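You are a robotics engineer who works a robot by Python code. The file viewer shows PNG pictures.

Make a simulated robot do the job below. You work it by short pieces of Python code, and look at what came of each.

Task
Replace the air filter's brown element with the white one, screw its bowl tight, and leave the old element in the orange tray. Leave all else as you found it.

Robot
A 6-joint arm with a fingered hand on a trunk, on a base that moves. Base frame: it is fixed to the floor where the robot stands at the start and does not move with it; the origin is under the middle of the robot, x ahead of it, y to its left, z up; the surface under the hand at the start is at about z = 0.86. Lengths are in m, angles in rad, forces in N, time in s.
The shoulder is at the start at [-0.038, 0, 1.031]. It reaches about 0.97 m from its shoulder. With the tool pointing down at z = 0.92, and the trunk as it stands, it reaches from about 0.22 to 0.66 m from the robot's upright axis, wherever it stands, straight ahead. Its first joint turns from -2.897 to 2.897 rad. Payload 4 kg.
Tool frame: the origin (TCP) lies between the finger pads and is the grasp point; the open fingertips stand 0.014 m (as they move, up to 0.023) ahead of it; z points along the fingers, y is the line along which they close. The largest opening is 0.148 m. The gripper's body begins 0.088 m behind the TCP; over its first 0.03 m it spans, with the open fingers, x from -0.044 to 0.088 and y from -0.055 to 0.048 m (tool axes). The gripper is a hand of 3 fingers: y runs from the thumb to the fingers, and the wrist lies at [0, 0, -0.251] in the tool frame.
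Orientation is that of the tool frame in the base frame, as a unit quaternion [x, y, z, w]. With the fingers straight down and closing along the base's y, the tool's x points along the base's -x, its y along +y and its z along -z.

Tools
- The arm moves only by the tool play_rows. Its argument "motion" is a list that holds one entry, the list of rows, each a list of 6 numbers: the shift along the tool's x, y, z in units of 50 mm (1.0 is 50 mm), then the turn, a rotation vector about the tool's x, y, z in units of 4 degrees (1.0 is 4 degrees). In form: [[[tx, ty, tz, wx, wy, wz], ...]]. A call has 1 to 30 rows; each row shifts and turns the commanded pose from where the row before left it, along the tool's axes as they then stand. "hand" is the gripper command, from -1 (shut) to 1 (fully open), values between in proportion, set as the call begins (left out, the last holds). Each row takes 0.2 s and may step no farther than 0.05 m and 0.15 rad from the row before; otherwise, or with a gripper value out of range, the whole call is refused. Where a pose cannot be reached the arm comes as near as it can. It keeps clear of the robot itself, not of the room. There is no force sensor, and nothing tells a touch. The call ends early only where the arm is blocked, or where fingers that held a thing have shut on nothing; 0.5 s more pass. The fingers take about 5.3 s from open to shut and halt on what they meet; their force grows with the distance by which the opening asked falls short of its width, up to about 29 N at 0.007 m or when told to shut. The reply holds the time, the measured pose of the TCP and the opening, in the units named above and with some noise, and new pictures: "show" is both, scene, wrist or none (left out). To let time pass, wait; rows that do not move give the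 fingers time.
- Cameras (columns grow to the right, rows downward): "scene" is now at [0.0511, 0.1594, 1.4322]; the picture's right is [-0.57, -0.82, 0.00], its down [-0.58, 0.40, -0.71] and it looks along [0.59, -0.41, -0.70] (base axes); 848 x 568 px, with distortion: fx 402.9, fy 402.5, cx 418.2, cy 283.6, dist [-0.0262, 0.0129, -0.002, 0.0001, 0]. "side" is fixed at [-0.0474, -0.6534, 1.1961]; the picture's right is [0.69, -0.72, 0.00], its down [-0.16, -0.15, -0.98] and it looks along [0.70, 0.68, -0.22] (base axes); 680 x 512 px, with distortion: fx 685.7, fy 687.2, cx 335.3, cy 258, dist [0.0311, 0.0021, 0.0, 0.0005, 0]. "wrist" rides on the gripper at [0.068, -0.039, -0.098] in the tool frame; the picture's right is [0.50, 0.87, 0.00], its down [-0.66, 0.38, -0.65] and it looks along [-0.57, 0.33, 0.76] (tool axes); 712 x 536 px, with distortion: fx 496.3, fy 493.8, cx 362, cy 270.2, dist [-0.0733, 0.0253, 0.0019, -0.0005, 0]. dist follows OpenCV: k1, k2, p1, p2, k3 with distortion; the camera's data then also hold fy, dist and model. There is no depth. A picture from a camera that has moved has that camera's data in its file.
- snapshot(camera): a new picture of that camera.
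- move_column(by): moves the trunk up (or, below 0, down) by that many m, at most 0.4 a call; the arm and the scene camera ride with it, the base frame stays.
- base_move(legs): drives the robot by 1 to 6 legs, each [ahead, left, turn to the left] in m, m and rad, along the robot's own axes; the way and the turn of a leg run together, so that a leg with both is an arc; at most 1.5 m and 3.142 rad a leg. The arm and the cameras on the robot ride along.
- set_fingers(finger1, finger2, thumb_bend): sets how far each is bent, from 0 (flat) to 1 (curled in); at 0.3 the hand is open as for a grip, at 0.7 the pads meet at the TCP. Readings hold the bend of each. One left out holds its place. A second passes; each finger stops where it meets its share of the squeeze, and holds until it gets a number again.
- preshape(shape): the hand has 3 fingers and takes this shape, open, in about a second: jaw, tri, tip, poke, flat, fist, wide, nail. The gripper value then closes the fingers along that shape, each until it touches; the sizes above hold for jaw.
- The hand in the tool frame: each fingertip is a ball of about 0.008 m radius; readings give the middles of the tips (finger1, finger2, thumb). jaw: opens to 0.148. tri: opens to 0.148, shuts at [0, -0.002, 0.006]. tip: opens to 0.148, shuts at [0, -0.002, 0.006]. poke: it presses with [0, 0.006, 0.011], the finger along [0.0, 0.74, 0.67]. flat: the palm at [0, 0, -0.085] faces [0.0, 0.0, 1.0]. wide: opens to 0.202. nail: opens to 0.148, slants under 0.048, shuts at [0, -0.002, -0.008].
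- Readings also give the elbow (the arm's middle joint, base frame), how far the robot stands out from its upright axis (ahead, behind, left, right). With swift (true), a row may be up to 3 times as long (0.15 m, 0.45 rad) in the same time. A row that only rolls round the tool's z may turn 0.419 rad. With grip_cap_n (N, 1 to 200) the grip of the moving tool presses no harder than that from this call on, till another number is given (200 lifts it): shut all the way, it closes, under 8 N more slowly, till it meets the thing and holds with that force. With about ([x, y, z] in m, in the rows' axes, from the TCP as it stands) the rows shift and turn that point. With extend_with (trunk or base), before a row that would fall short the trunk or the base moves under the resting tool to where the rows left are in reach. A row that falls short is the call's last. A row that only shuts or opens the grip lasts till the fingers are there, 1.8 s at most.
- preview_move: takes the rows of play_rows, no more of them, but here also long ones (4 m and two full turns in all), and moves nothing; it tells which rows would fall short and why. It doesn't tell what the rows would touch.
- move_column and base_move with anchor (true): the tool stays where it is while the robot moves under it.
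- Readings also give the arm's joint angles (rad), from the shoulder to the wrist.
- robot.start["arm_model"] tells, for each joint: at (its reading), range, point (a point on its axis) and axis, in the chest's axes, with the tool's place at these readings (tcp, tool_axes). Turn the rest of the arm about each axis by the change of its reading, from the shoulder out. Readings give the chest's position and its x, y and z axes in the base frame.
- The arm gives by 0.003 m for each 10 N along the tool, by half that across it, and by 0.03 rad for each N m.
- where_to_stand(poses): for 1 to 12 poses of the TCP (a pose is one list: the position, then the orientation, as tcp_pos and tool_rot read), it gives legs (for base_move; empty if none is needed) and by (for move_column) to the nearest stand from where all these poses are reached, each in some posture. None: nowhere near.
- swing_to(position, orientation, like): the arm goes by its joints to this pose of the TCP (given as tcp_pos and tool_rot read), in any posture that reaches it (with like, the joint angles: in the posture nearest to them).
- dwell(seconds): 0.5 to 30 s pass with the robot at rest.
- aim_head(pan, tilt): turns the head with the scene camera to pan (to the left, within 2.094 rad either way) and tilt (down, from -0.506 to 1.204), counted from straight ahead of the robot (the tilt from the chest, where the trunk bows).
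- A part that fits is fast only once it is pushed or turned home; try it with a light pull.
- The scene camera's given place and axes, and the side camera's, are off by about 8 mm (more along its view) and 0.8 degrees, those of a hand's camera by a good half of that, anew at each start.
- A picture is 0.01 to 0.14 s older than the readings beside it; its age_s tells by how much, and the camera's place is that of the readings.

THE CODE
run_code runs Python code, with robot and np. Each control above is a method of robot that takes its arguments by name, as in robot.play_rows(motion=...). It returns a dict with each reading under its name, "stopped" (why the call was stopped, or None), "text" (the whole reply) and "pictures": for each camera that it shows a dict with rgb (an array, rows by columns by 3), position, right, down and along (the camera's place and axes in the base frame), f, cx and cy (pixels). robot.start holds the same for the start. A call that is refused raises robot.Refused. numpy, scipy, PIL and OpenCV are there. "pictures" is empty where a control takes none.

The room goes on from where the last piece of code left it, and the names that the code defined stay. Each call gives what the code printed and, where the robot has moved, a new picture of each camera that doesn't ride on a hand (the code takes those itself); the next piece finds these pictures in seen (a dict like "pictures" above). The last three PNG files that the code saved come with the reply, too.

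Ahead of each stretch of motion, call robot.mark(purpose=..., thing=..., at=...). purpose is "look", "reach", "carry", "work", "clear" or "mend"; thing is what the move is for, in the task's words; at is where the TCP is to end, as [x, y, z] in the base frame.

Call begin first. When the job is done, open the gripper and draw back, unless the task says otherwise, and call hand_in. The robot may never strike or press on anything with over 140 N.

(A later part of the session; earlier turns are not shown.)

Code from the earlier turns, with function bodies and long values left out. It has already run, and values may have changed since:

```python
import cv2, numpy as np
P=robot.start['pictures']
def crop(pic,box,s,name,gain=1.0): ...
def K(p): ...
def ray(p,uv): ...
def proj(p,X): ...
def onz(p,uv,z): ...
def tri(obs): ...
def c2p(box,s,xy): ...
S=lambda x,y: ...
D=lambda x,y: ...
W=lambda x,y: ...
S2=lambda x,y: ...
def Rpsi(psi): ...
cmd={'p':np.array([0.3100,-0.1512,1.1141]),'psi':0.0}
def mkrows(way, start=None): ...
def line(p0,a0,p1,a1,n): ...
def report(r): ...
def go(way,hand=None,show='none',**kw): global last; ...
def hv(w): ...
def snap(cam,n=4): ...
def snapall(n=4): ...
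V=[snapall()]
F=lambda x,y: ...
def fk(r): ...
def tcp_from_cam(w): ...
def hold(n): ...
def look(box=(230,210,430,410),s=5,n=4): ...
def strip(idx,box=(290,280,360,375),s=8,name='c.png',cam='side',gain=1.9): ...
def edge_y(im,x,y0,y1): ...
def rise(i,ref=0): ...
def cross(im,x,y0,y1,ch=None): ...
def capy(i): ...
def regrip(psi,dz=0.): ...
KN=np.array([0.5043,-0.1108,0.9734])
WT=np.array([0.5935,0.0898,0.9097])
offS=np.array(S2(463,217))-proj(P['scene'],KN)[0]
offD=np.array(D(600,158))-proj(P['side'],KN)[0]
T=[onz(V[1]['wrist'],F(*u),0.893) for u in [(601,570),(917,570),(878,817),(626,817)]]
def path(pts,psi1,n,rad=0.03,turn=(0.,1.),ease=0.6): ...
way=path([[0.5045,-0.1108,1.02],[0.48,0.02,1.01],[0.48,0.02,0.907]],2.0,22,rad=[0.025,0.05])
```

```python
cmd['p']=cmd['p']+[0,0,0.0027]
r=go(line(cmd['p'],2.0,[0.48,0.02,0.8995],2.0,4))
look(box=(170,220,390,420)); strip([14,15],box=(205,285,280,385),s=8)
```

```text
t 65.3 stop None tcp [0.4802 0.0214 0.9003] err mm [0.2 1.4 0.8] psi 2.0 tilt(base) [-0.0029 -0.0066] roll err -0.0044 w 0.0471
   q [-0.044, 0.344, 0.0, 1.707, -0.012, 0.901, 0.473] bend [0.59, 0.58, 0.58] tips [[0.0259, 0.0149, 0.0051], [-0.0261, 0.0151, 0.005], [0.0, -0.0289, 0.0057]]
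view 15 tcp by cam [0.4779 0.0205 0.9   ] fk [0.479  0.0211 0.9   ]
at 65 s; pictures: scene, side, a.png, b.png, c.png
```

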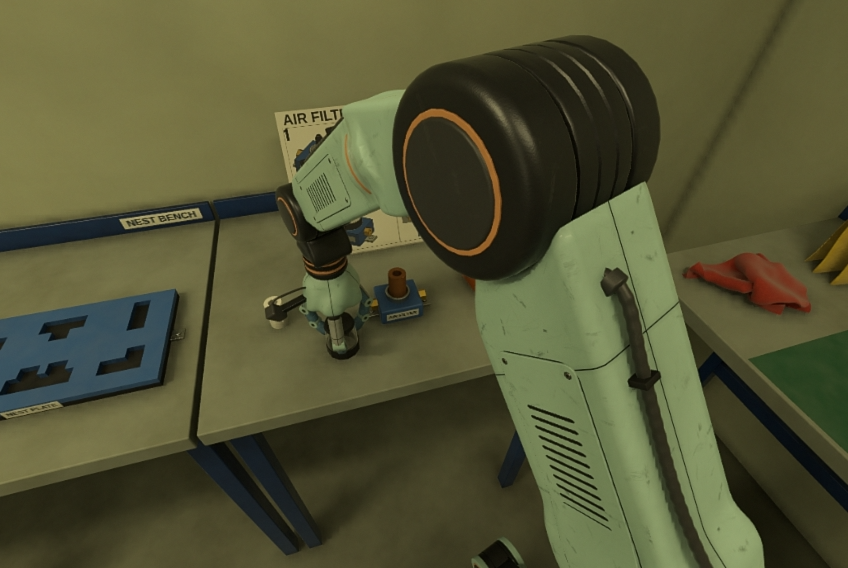

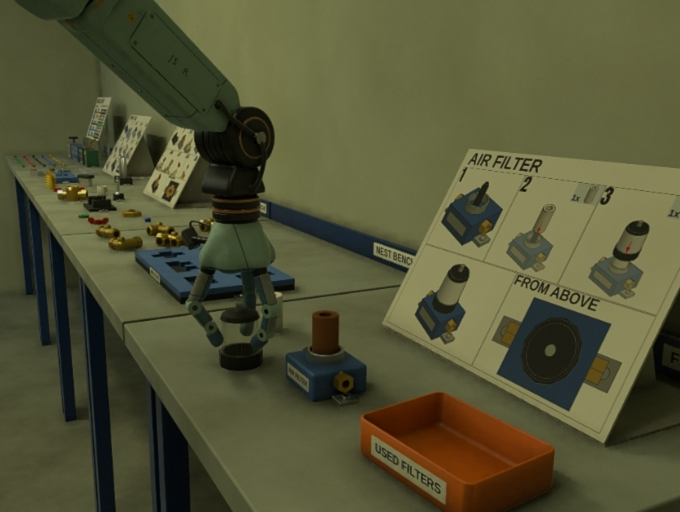

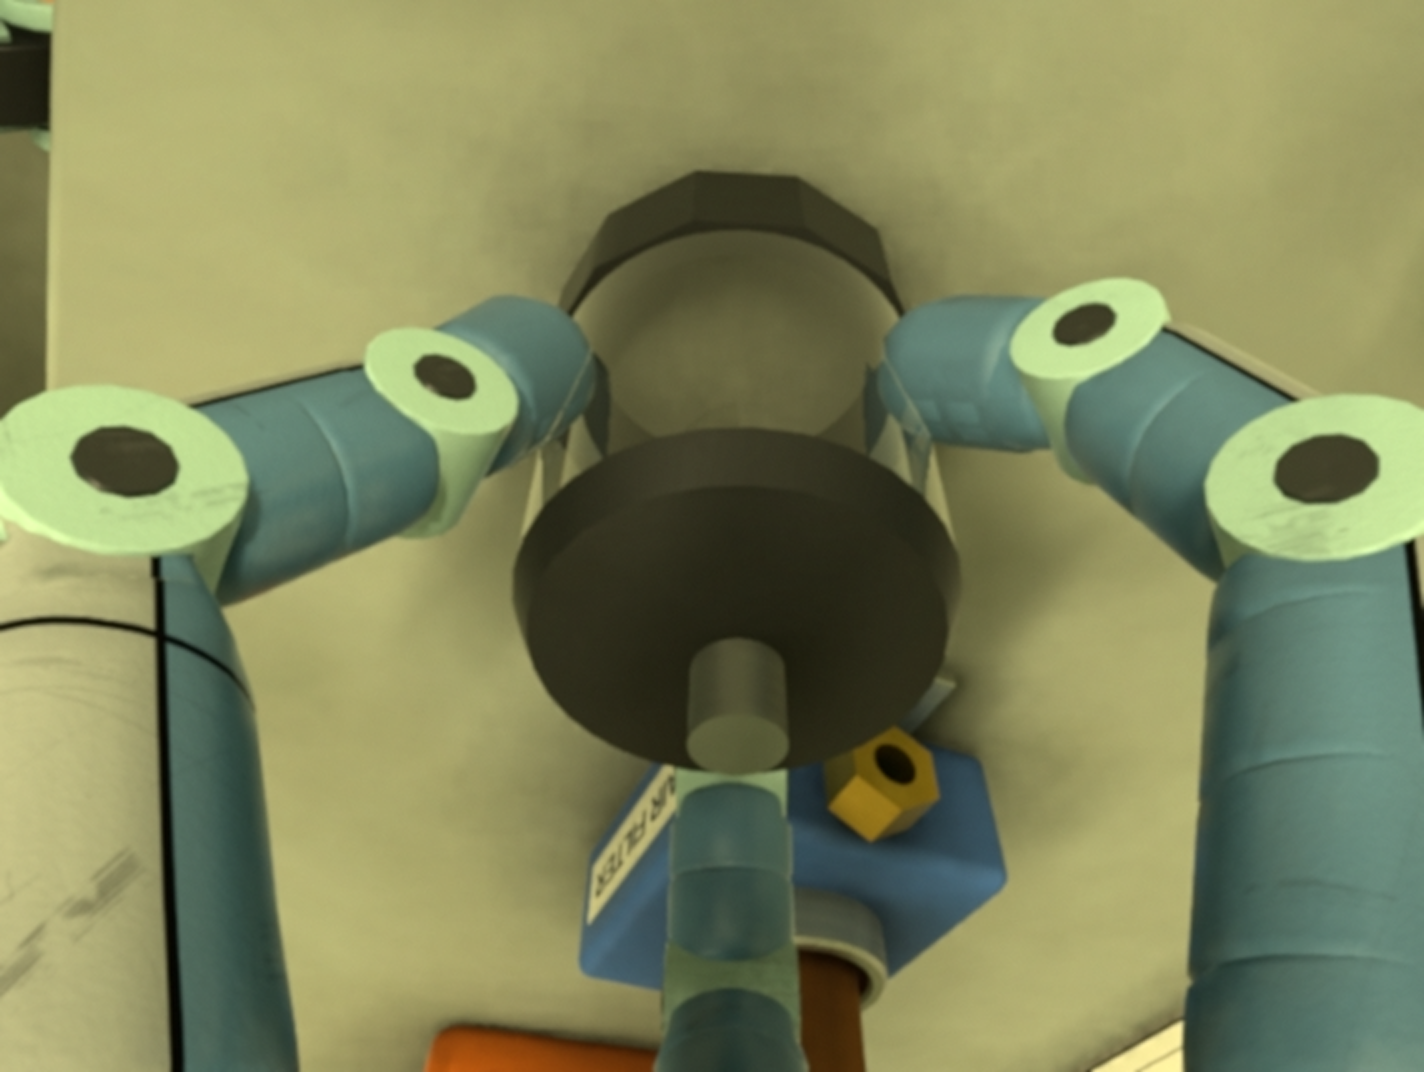

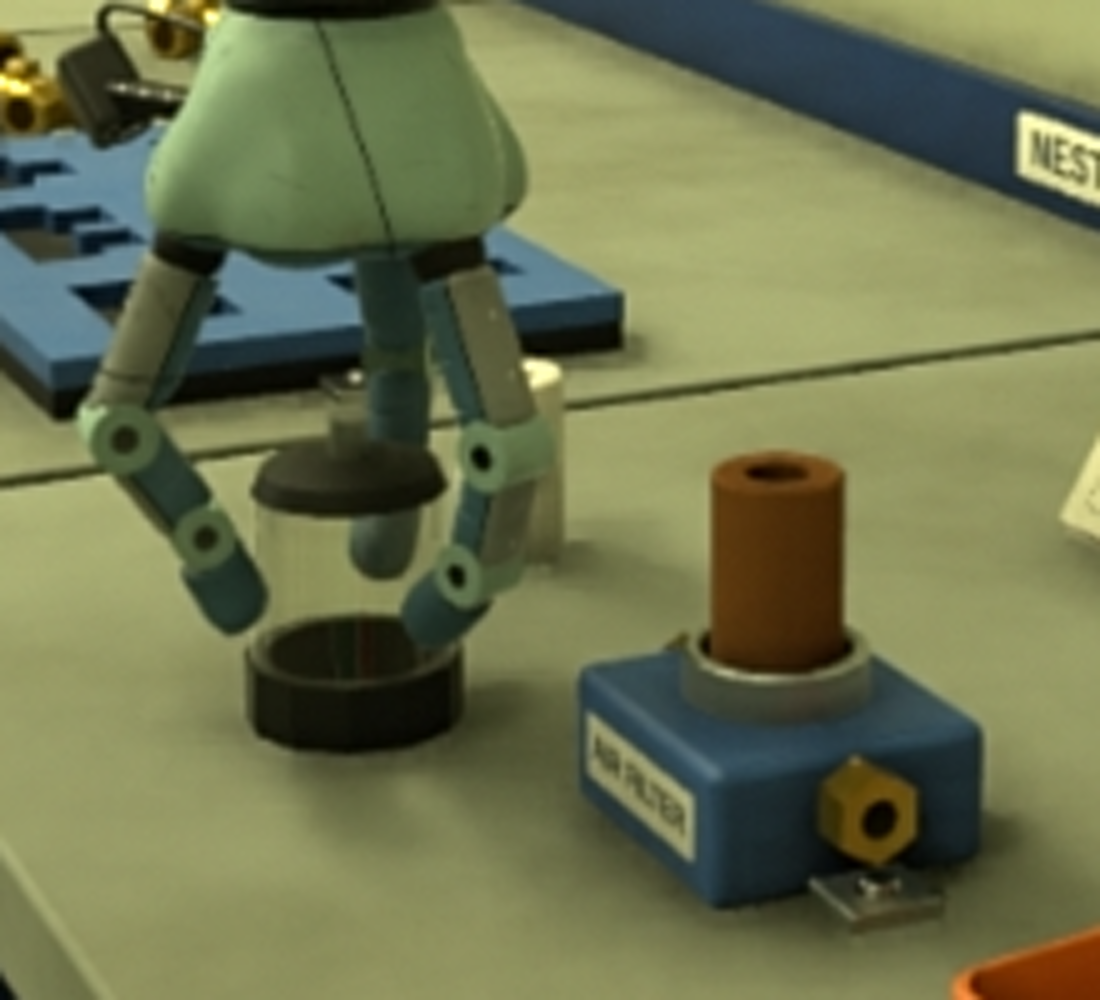

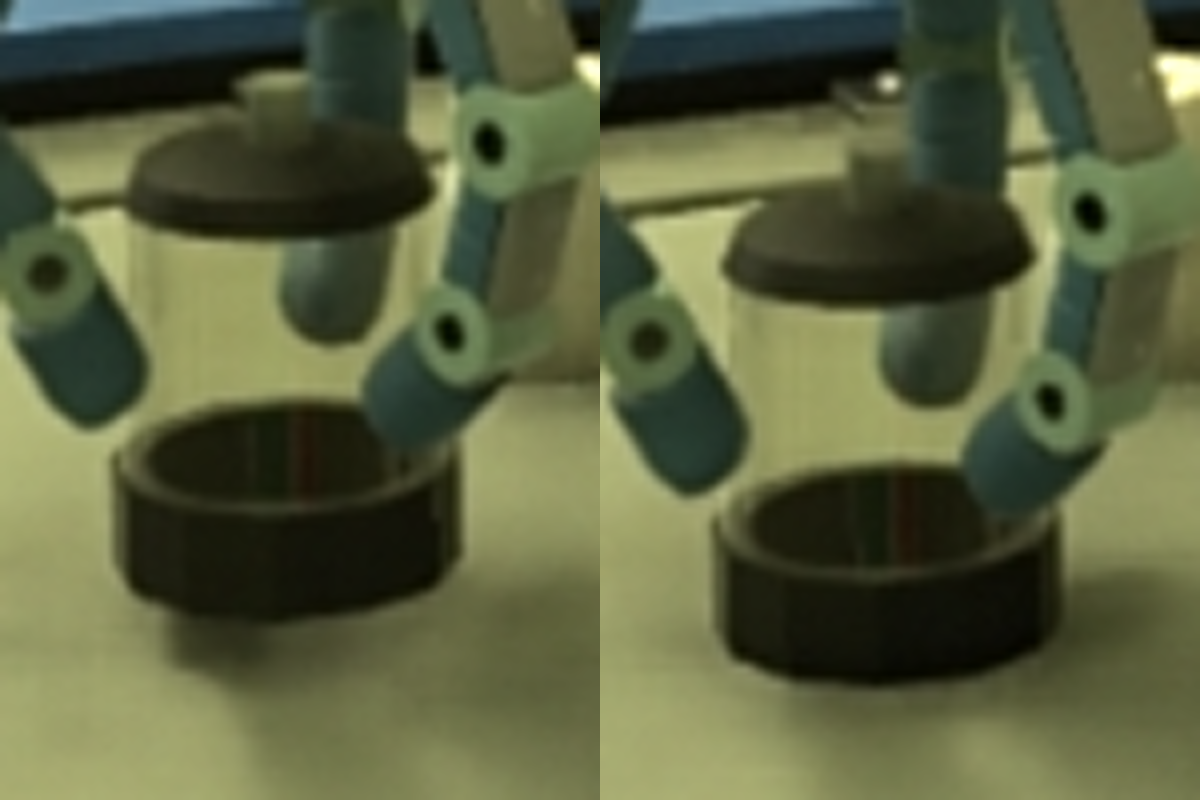

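```python
r=go(line(cmd['p'],2.0,[0.48,0.02,0.897],2.0,2))
look(box=(170,220,390,420)); strip([15,16],box=(205,285,280,385),s=8)
```

```text
t 66.0 stop None tcp [0.4804 0.0214 0.8999] err mm [0.4 1.4 2.9] psi 2.0 tilt(base) [-0.0029 -0.0066] roll err -0.0044 w 0.047
   q [-0.042, 0.346, 0.0, 1.705, -0.01, 0.901, 0.473] bend [0.59, 0.58, 0.58] tips [[0.0259, 0.0149, 0.0051], [-0.0261, 0.0151, 0.005], [0.0, -0.0289, 0.0057]]
view 16 tcp by cam [0.4781 0.0206 0.8996] fk [0.4794 0.0205 0.8997]
at 66 s; pictures: scene, side, a.png, b.png, c.png
```

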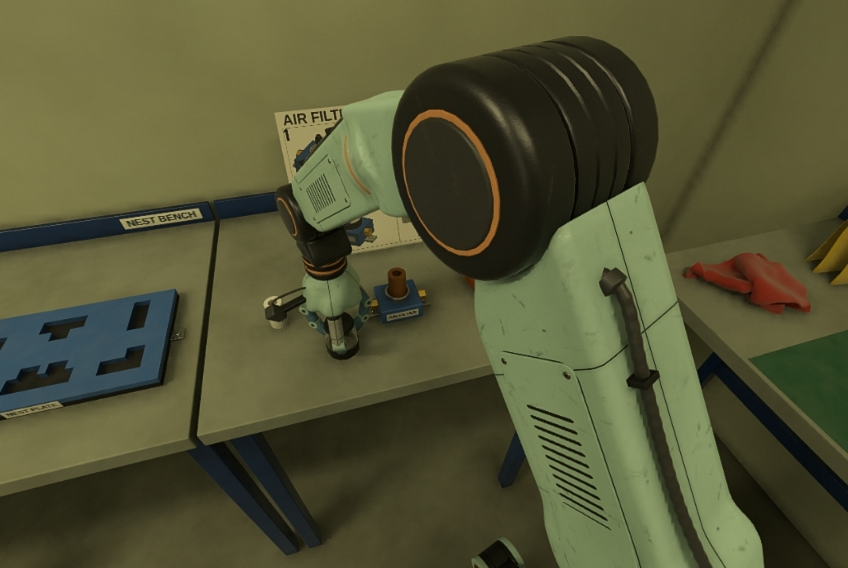

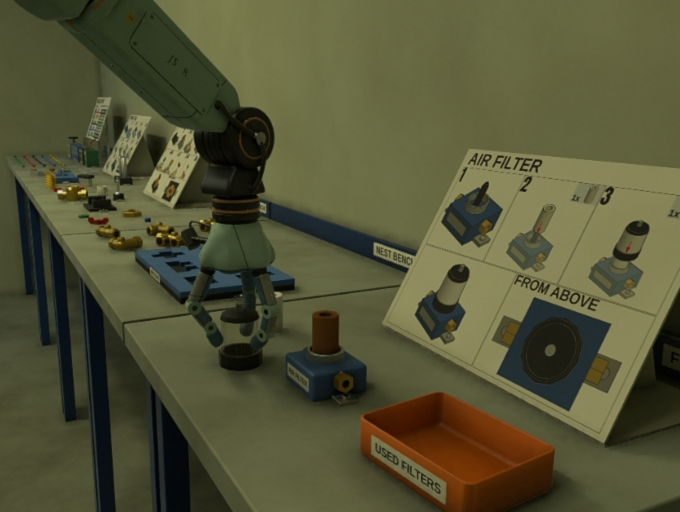

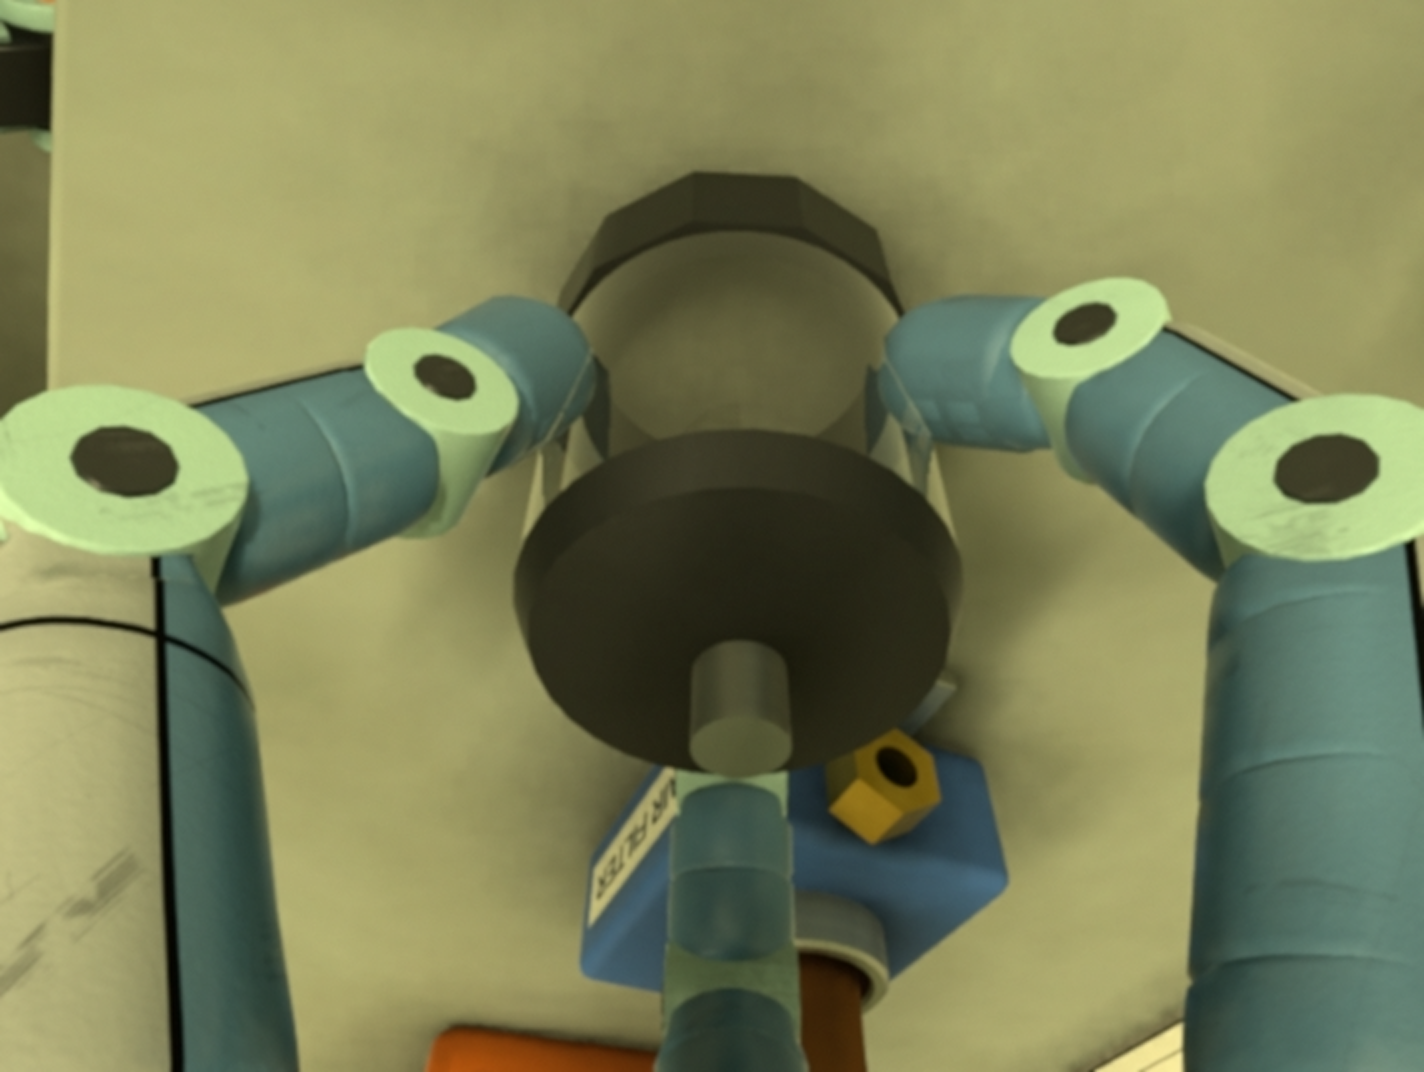

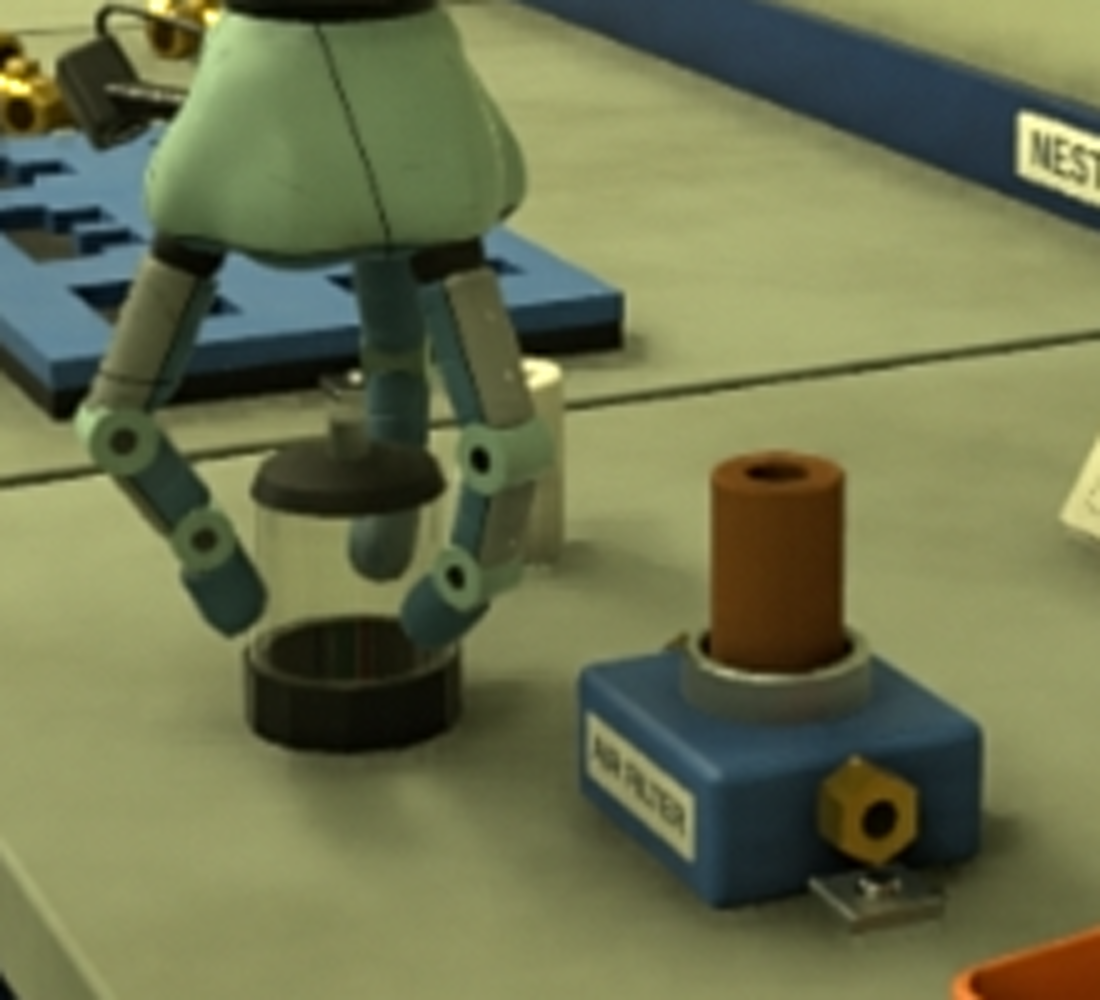

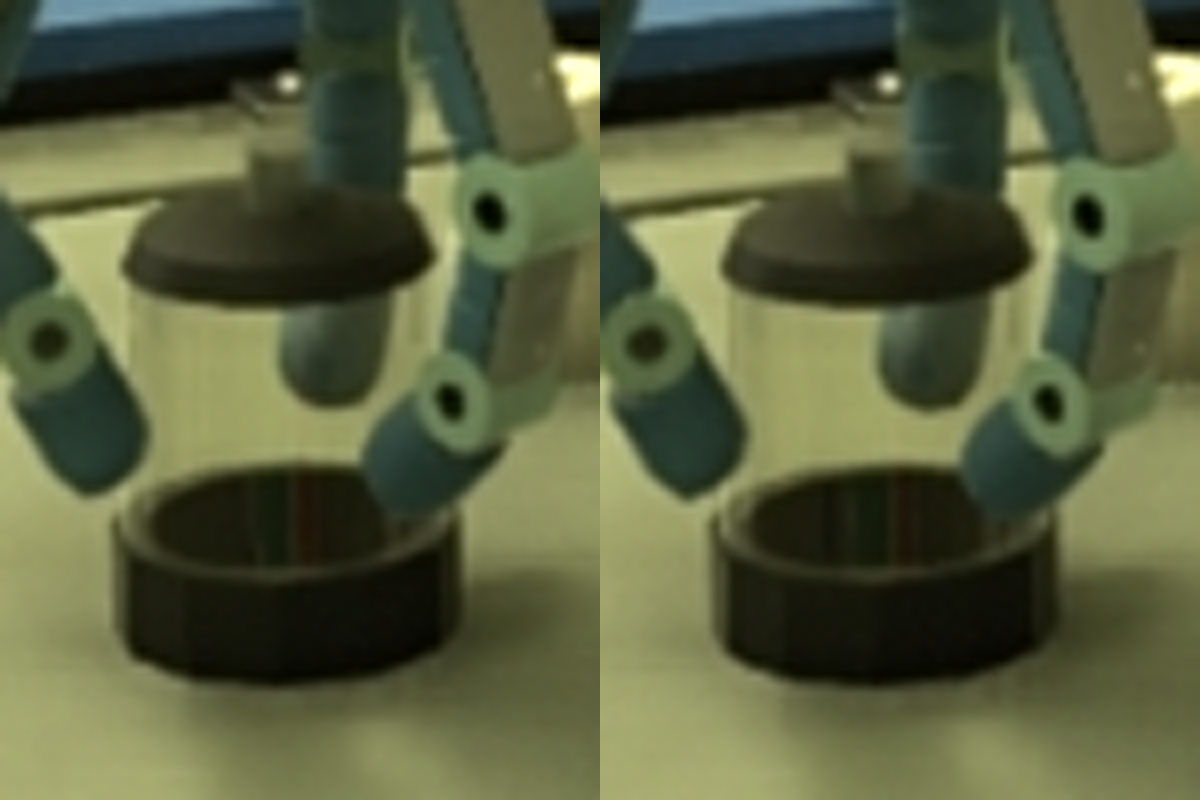

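```python
robot.mark(purpose='clear',thing="air filter's bowl",at=[0.48,0.02,0.97])
r=go(hold(1)+line(cmd['p'],2.0,[0.48,0.02,0.968],2.0,5),hand=hv(0.07))
V.append(snapall()); iB=len(V)-1; crop(V[-1]['wrist'],(0,0,712,536),2,'c.png',1.5); print(iB,tcp_from_cam(V[-1]['wrist'])[0],fk(r)[0])
robot.mark(purpose='reach',thing="brown element",at=[0.5045,-0.1108,0.934])
r=go(path([[0.485,-0.005,0.985],[0.5045,-0.1108,0.99],[0.5045,-0.1108,0.934]],2.0,13,rad=[0.02,0.03]),hand=hv(0.056))
look()
```

```text
t 68.5 stop None tcp [0.48   0.0208 0.9685] err mm [0.  0.8 0.5] psi 2.0 tilt(base) [-0.0012 -0.0055] roll err -0.0044 w 0.0698
   q [-0.044, 0.264, 0.0, 1.623, -0.01, 1.065, 0.473] bend [0.51, 0.51, 0.51] tips [[0.0363, 0.0221, 0.0055], [-0.037, 0.0214, 0.0057], [0.0, -0.0432, 0.0059]]
17 [0.4809 0.0218 0.9674] [0.4801 0.0208 0.9673]
t 71.5 stop None tcp [ 0.5048 -0.1109  0.9327] err mm [ 0.3 -0.1 -1.3] psi 2.0 tilt(base) [-0.0029 -0.0066] roll err -0.0044 w 0.0558
   q [0.216, 0.396, 0.0, 1.518, 0.045, 1.042, 0.188] bend [0.55, 0.55, 0.55] tips [[0.0309, 0.018, 0.0058], [-0.0293, 0.0178, 0.006], [-0.0003, -0.0362, 0.0056]]
view 18 tcp by cam [ 0.5039 -0.1103  0.9322] fk [ 0.5056 -0.1114  0.9321]
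at 72 s; pictures: scene, side, c.png, a.png, b.png
```

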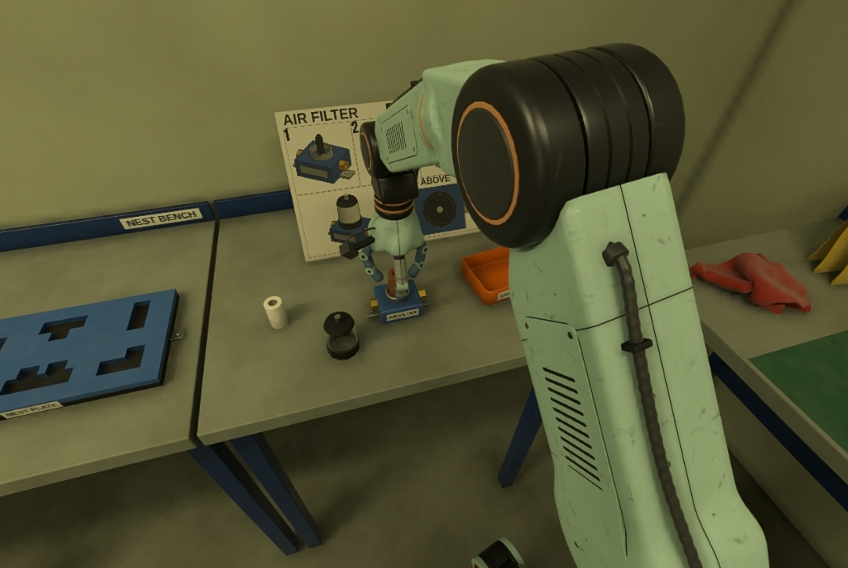

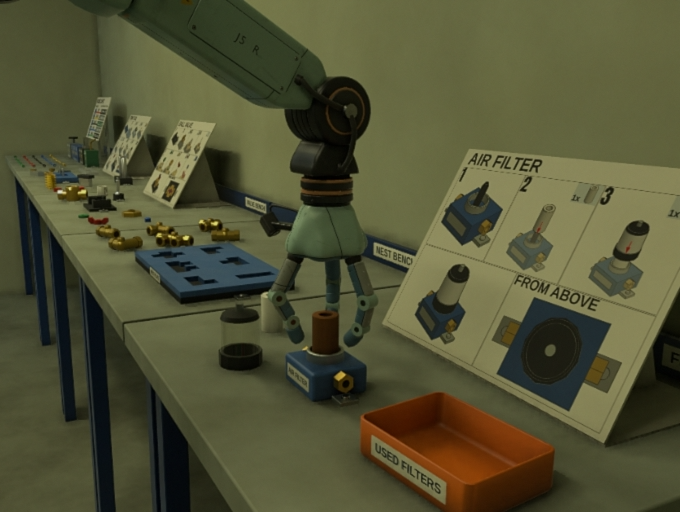

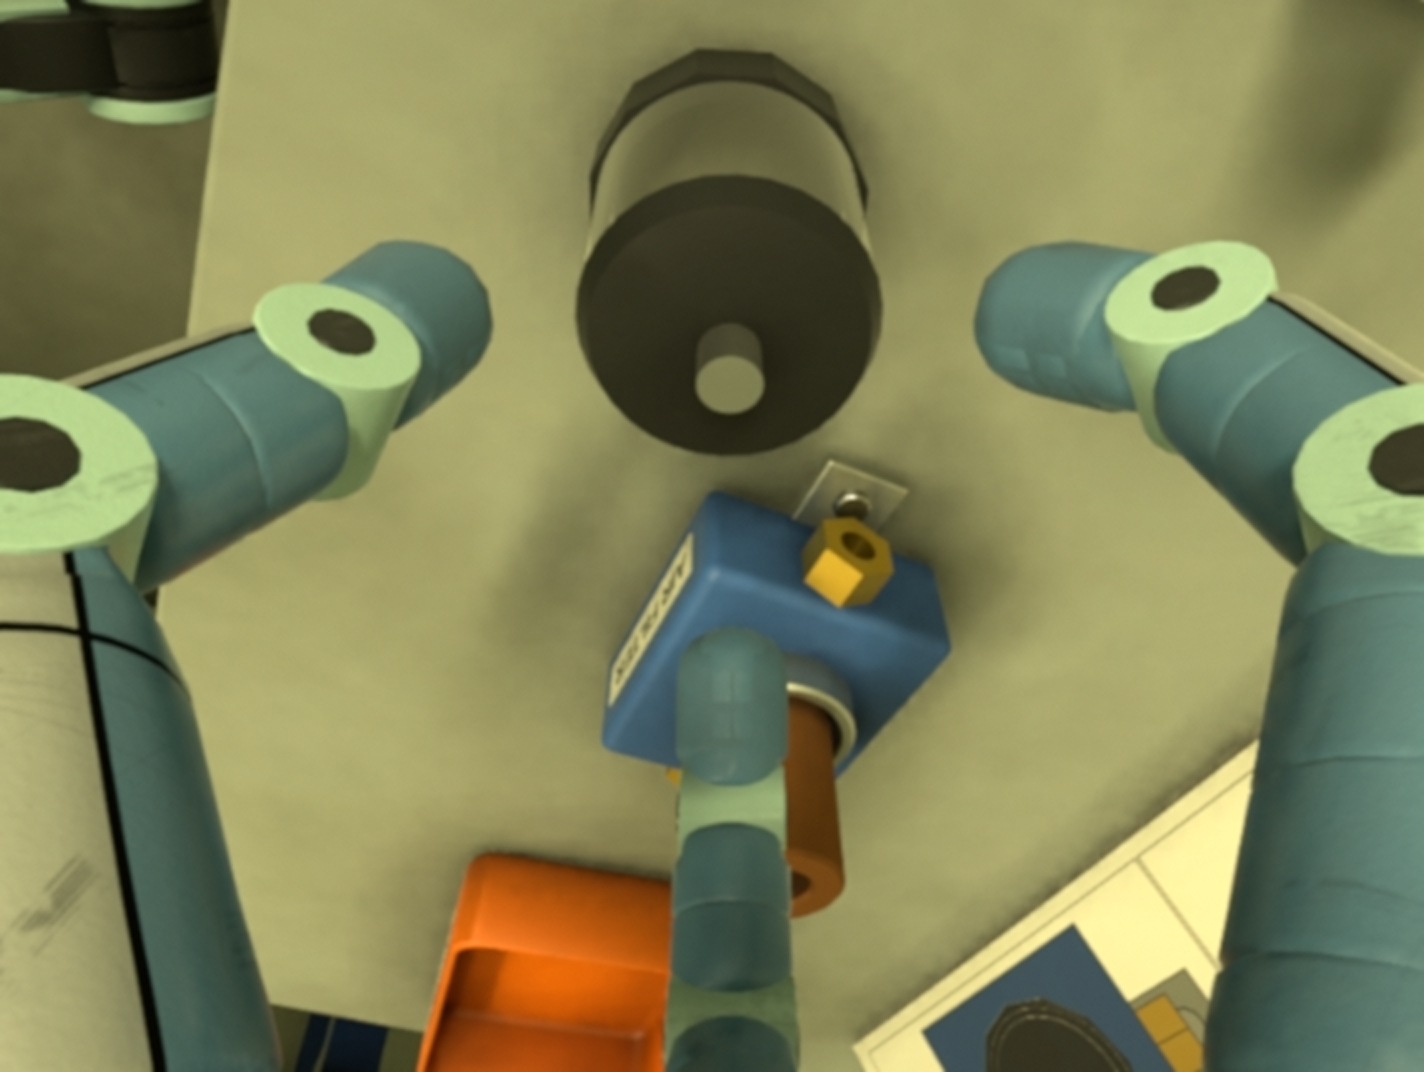

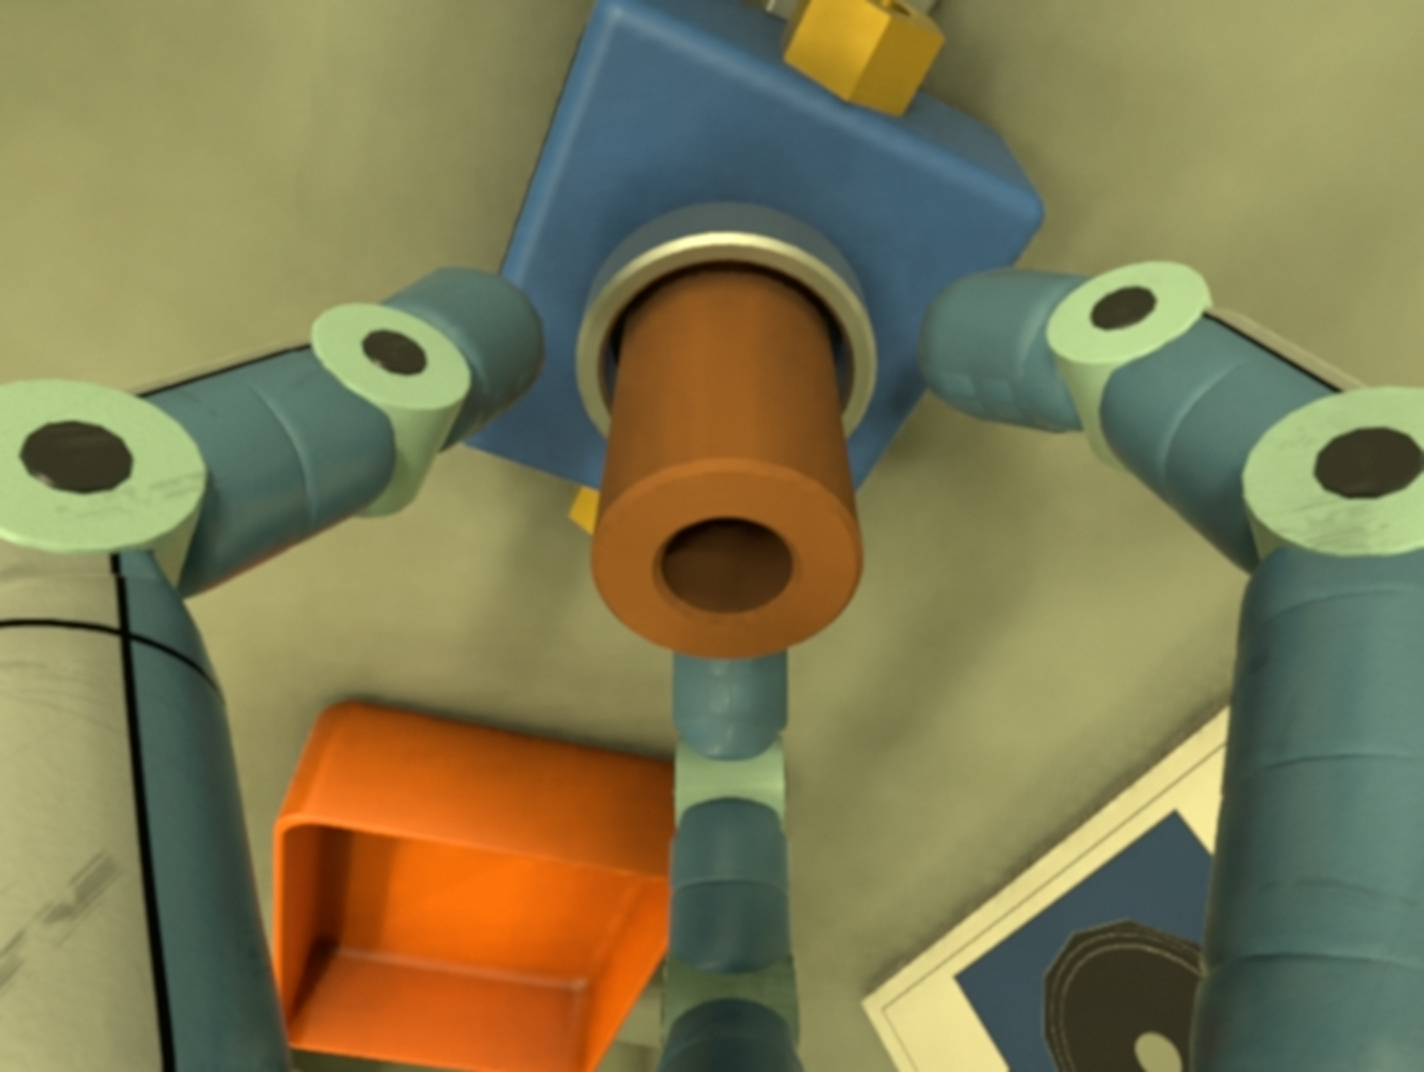

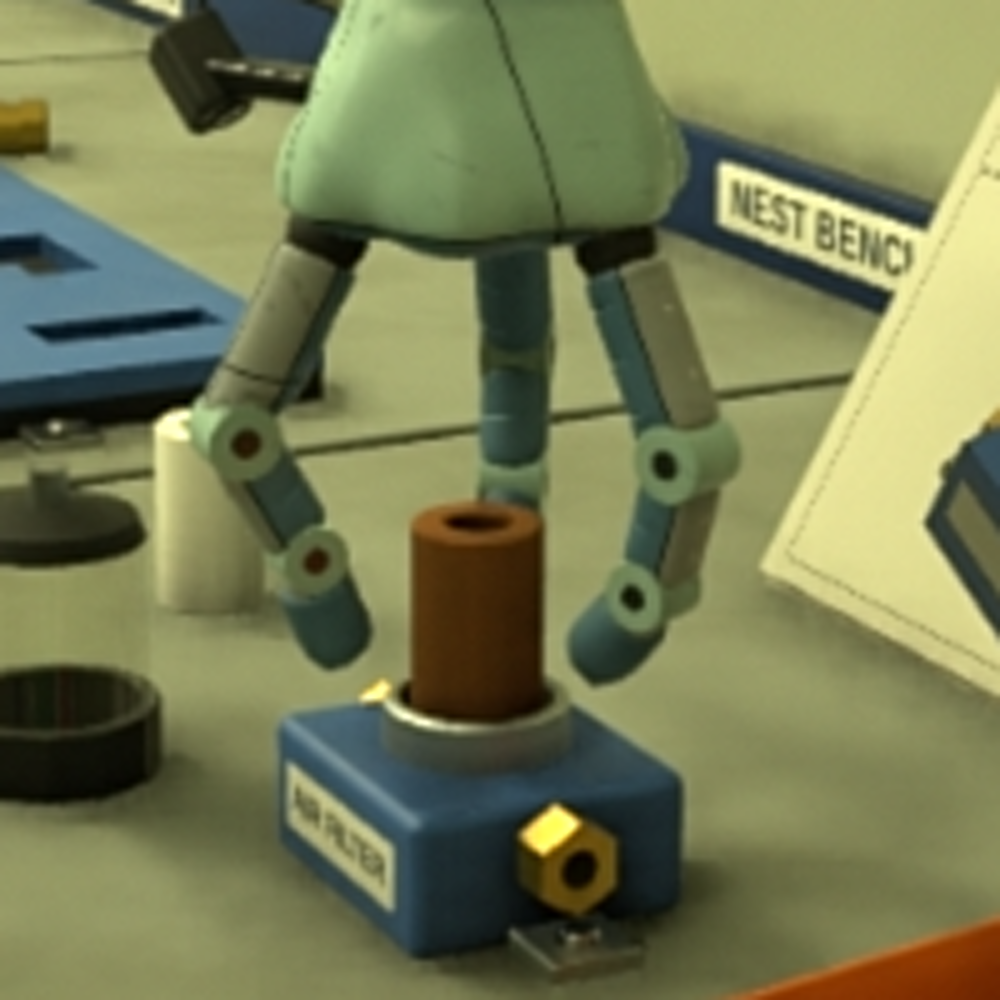

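```python
r=go(hold(1),hand=-1,grip_cap_n=20)
V.append(snapall()); iSeat=len(V)-1; crop(V[-1]['wrist'],(0,0,712,536),2,'c.png',1.5); print(iSeat,tcp_from_cam(V[-1]['wrist'])[0],fk(r)[0])
robot.mark(purpose='work',thing="brown element",at=[0.5045,-0.1108,0.992])
z0=cmd['p'][2]
r=go([(np.array([0.5045,-0.1108,z0+d]),2.0) for d in (0.002,0.005,0.009,0.015,0.023,0.032,0.042,0.051,0.058)])
look(box=(230,190,430,410))
```

```text
t 73.2 stop None tcp [ 0.5048 -0.1118  0.9327] err mm [ 0.3 -1.  -1.3] psi 2.0 tilt(base) [-0.0029 -0.0066] roll err -0.0044 w 0.0268
   q [0.216, 0.396, 0.0, 1.52, 0.045, 1.042, 0.188] bend [0.63, 0.64, 0.63] tips [[0.0175, 0.0114, 0.0049], [-0.0171, 0.0107, 0.0048], [-0.0005, -0.0195, 0.0061]]
19 [ 0.5049 -0.1093  0.9332] [ 0.5046 -0.1113  0.9316]
t 75.3 stop None tcp [ 0.5034 -0.1112  0.9926] err mm [-1.1 -0.4  0.6] psi 2.0 tilt(base) [-0.0012 -0.0055] roll err -0.0061 w 0.0271
   q [0.223, 0.335, 0.0, 1.44, 0.044, 1.18, 0.188] bend [0.63, 0.64, 0.63] tips [[0.0175, 0.0114, 0.0049], [-0.0176, 0.0103, 0.0051], [0.0001, -0.0195, 0.0052]]
view 20 tcp by cam [ 0.5051 -0.1107  0.9914] fk [ 0.5037 -0.1121  0.9916]
at 75 s; pictures: scene, side, c.png, a.png, b.png
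```

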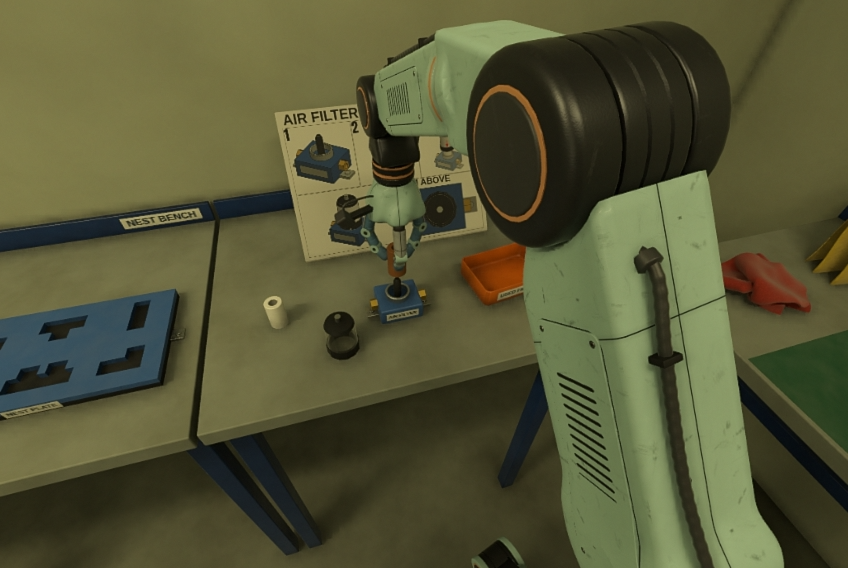

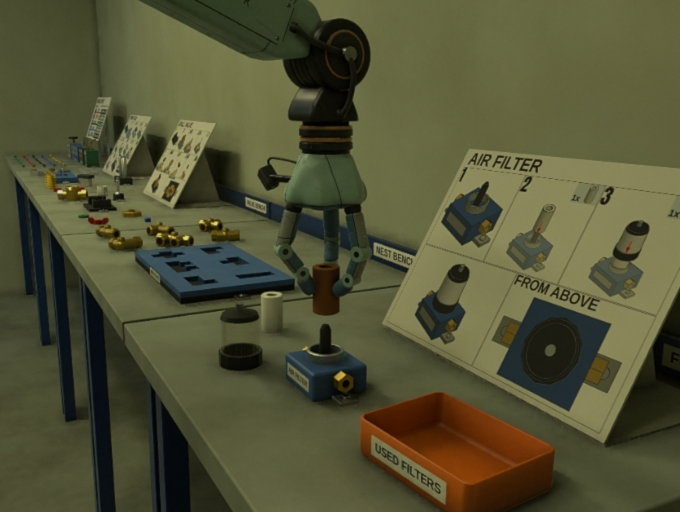

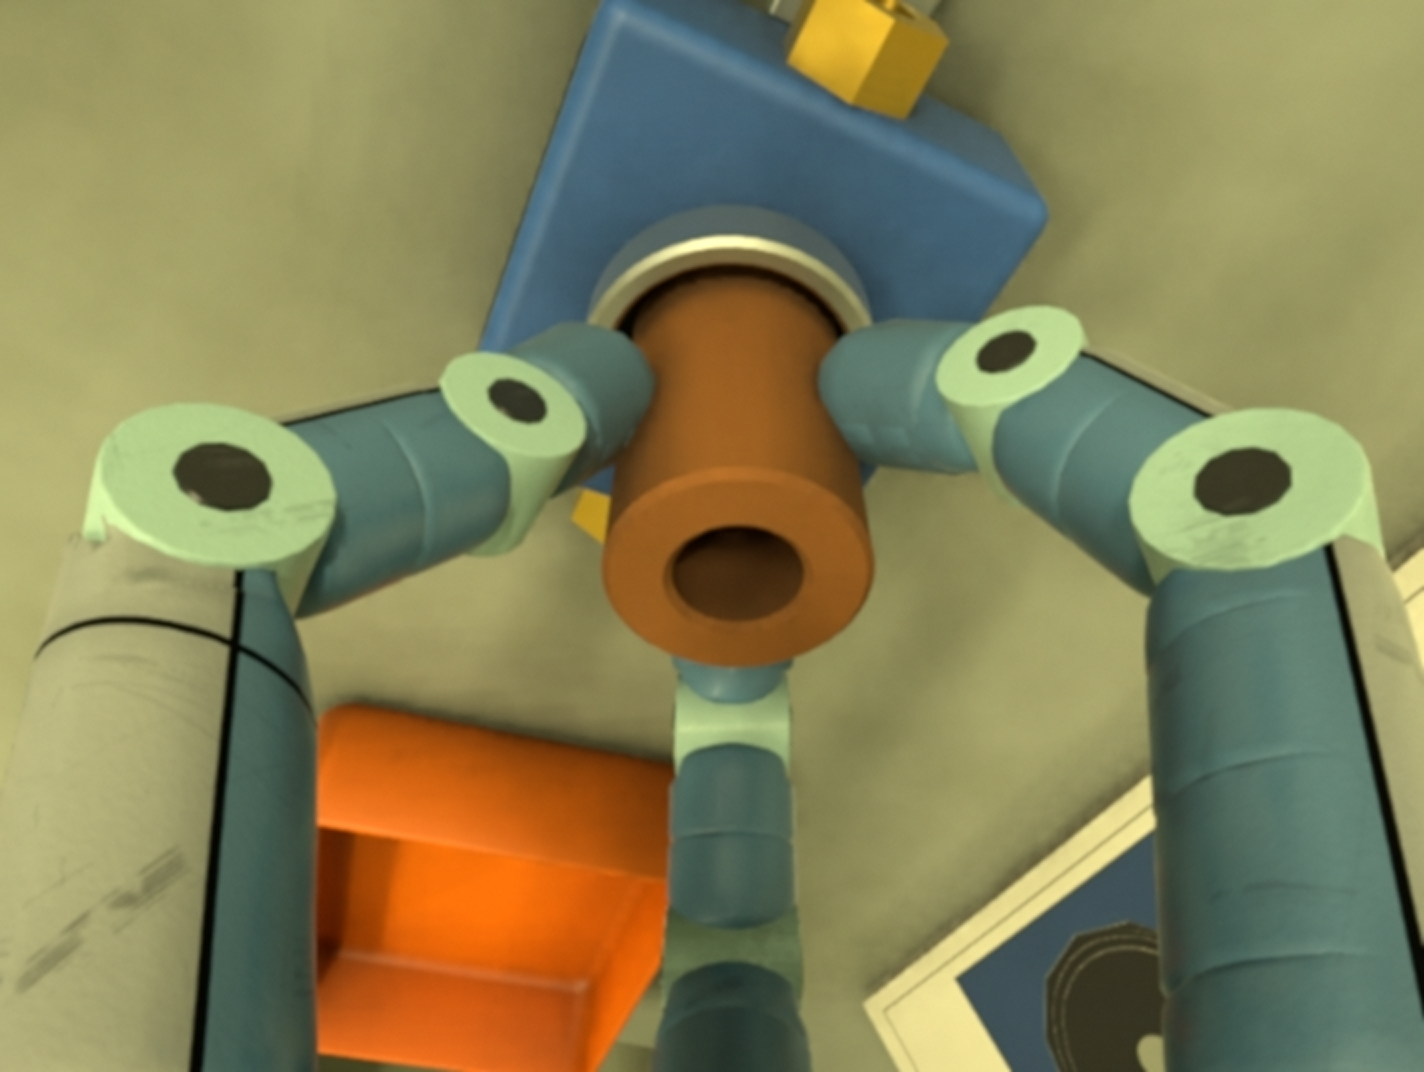

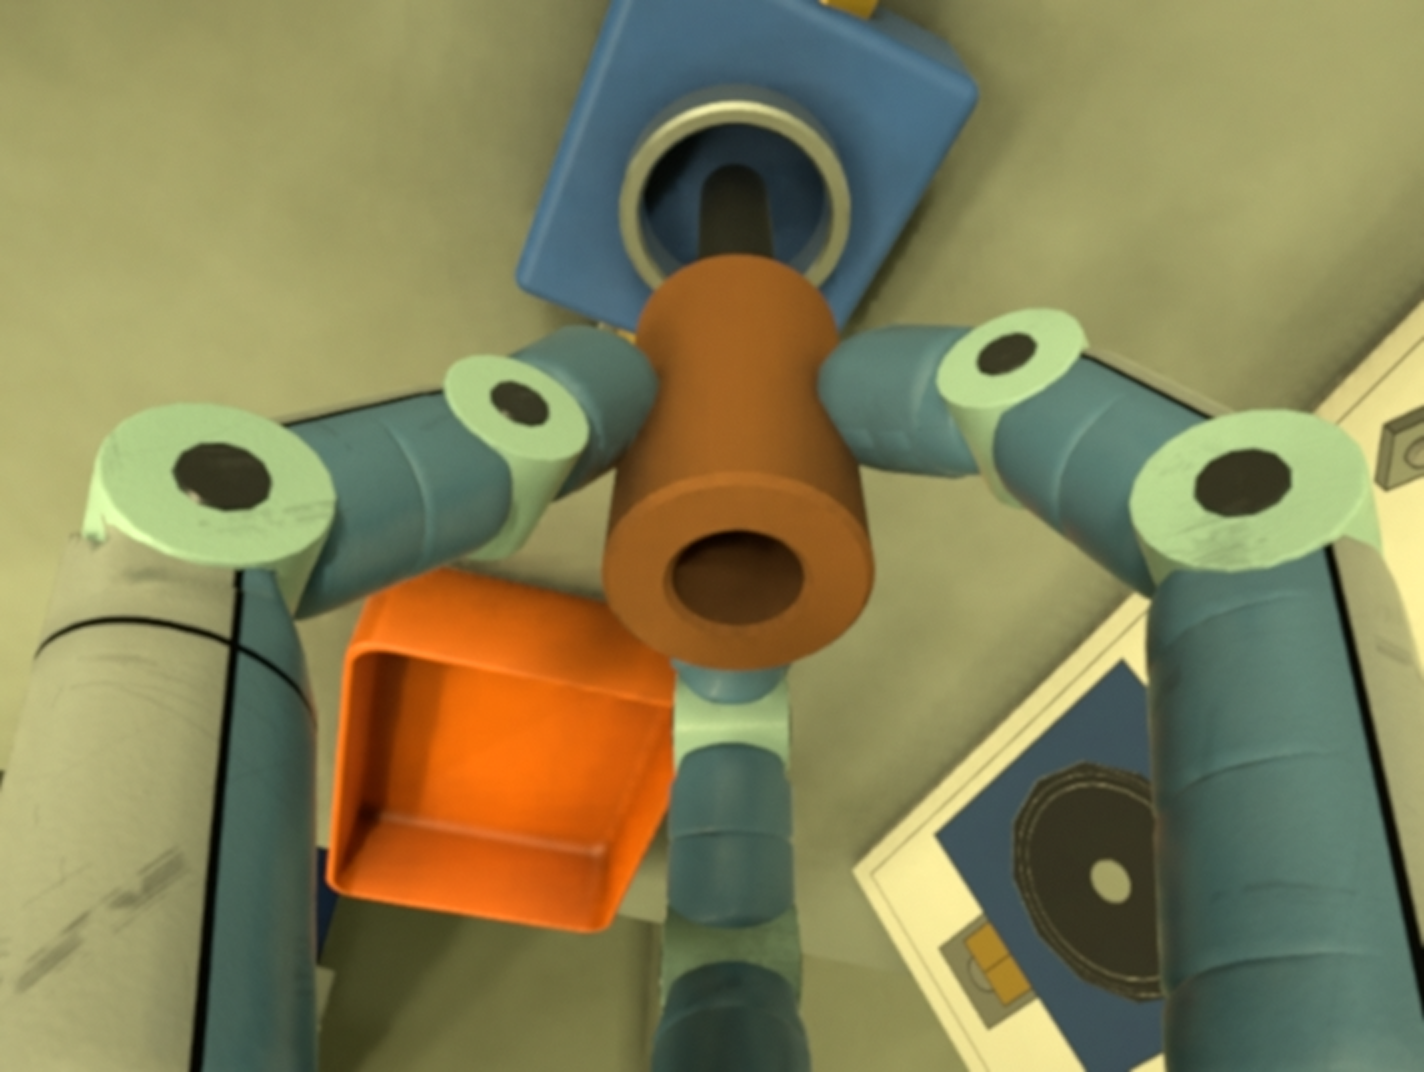

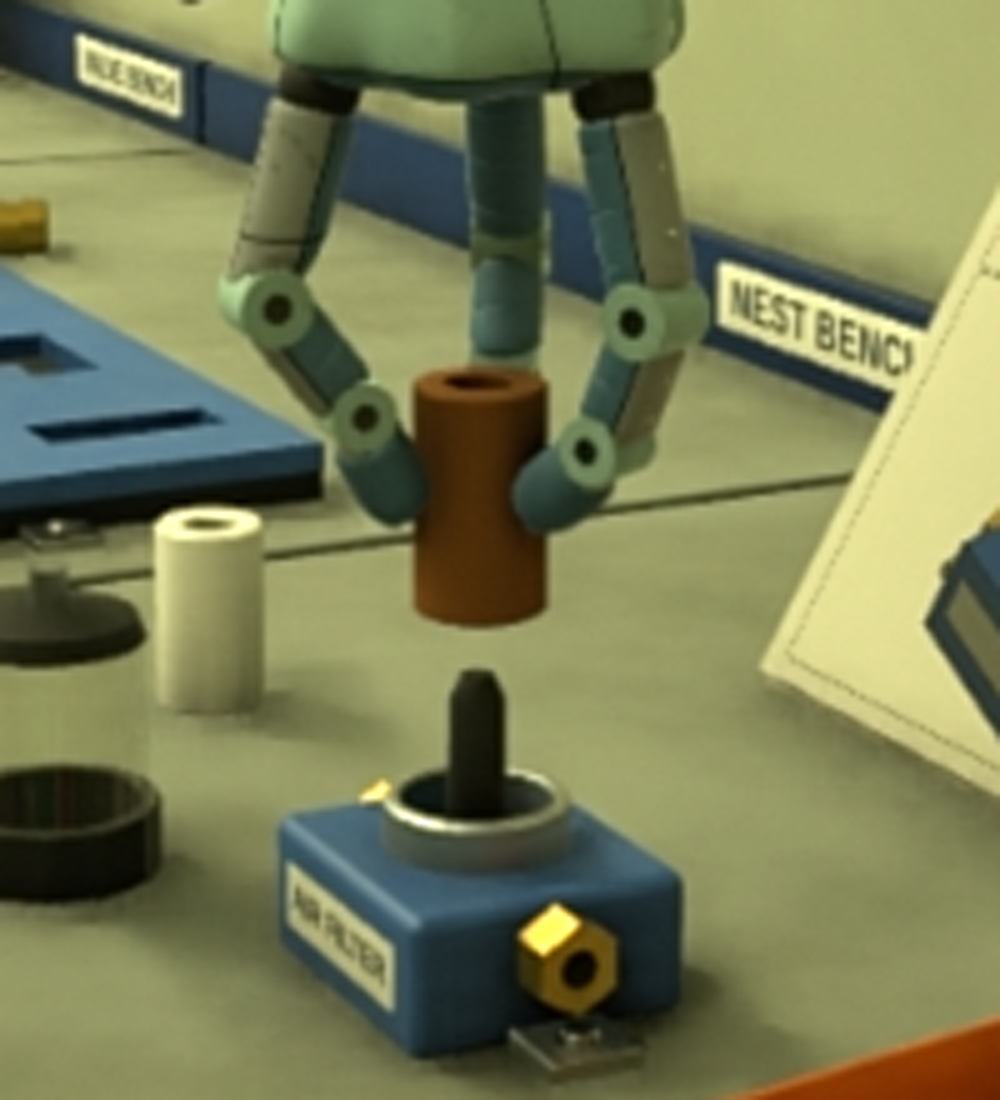

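```python
robot.mark(purpose='carry',thing="brown element",at=[0.447,-0.326,0.90])
way=path([[0.447,-0.326,0.992],[0.447,-0.326,0.906]],2.0,15,rad=0.05)+[(np.array([0.447,-0.326,z]),2.0) for z in (0.902,0.899)]
r=go(way)
look(box=(340,290,570,512))
```

```text
t 79.0 stop None tcp [ 0.4487 -0.3255  0.9009] err mm [1.7 0.5 1.9] psi 2.0 tilt(base) [-0.0061 -0.0016] roll err -0.0044 w 0.0273
   q [0.62, 0.538, 0.0, 1.419, 0.12, 1.033, -0.25] bend [0.64, 0.64, 0.63] tips [[0.0175, 0.0114, 0.0049], [-0.0176, 0.0103, 0.0051], [0.0001, -0.0195, 0.0052]]
view 21 tcp by cam [ 0.4468 -0.326   0.9006] fk [ 0.4464 -0.3261  0.8993]
at 79 s; pictures: scene, side, a.png, b.png
```

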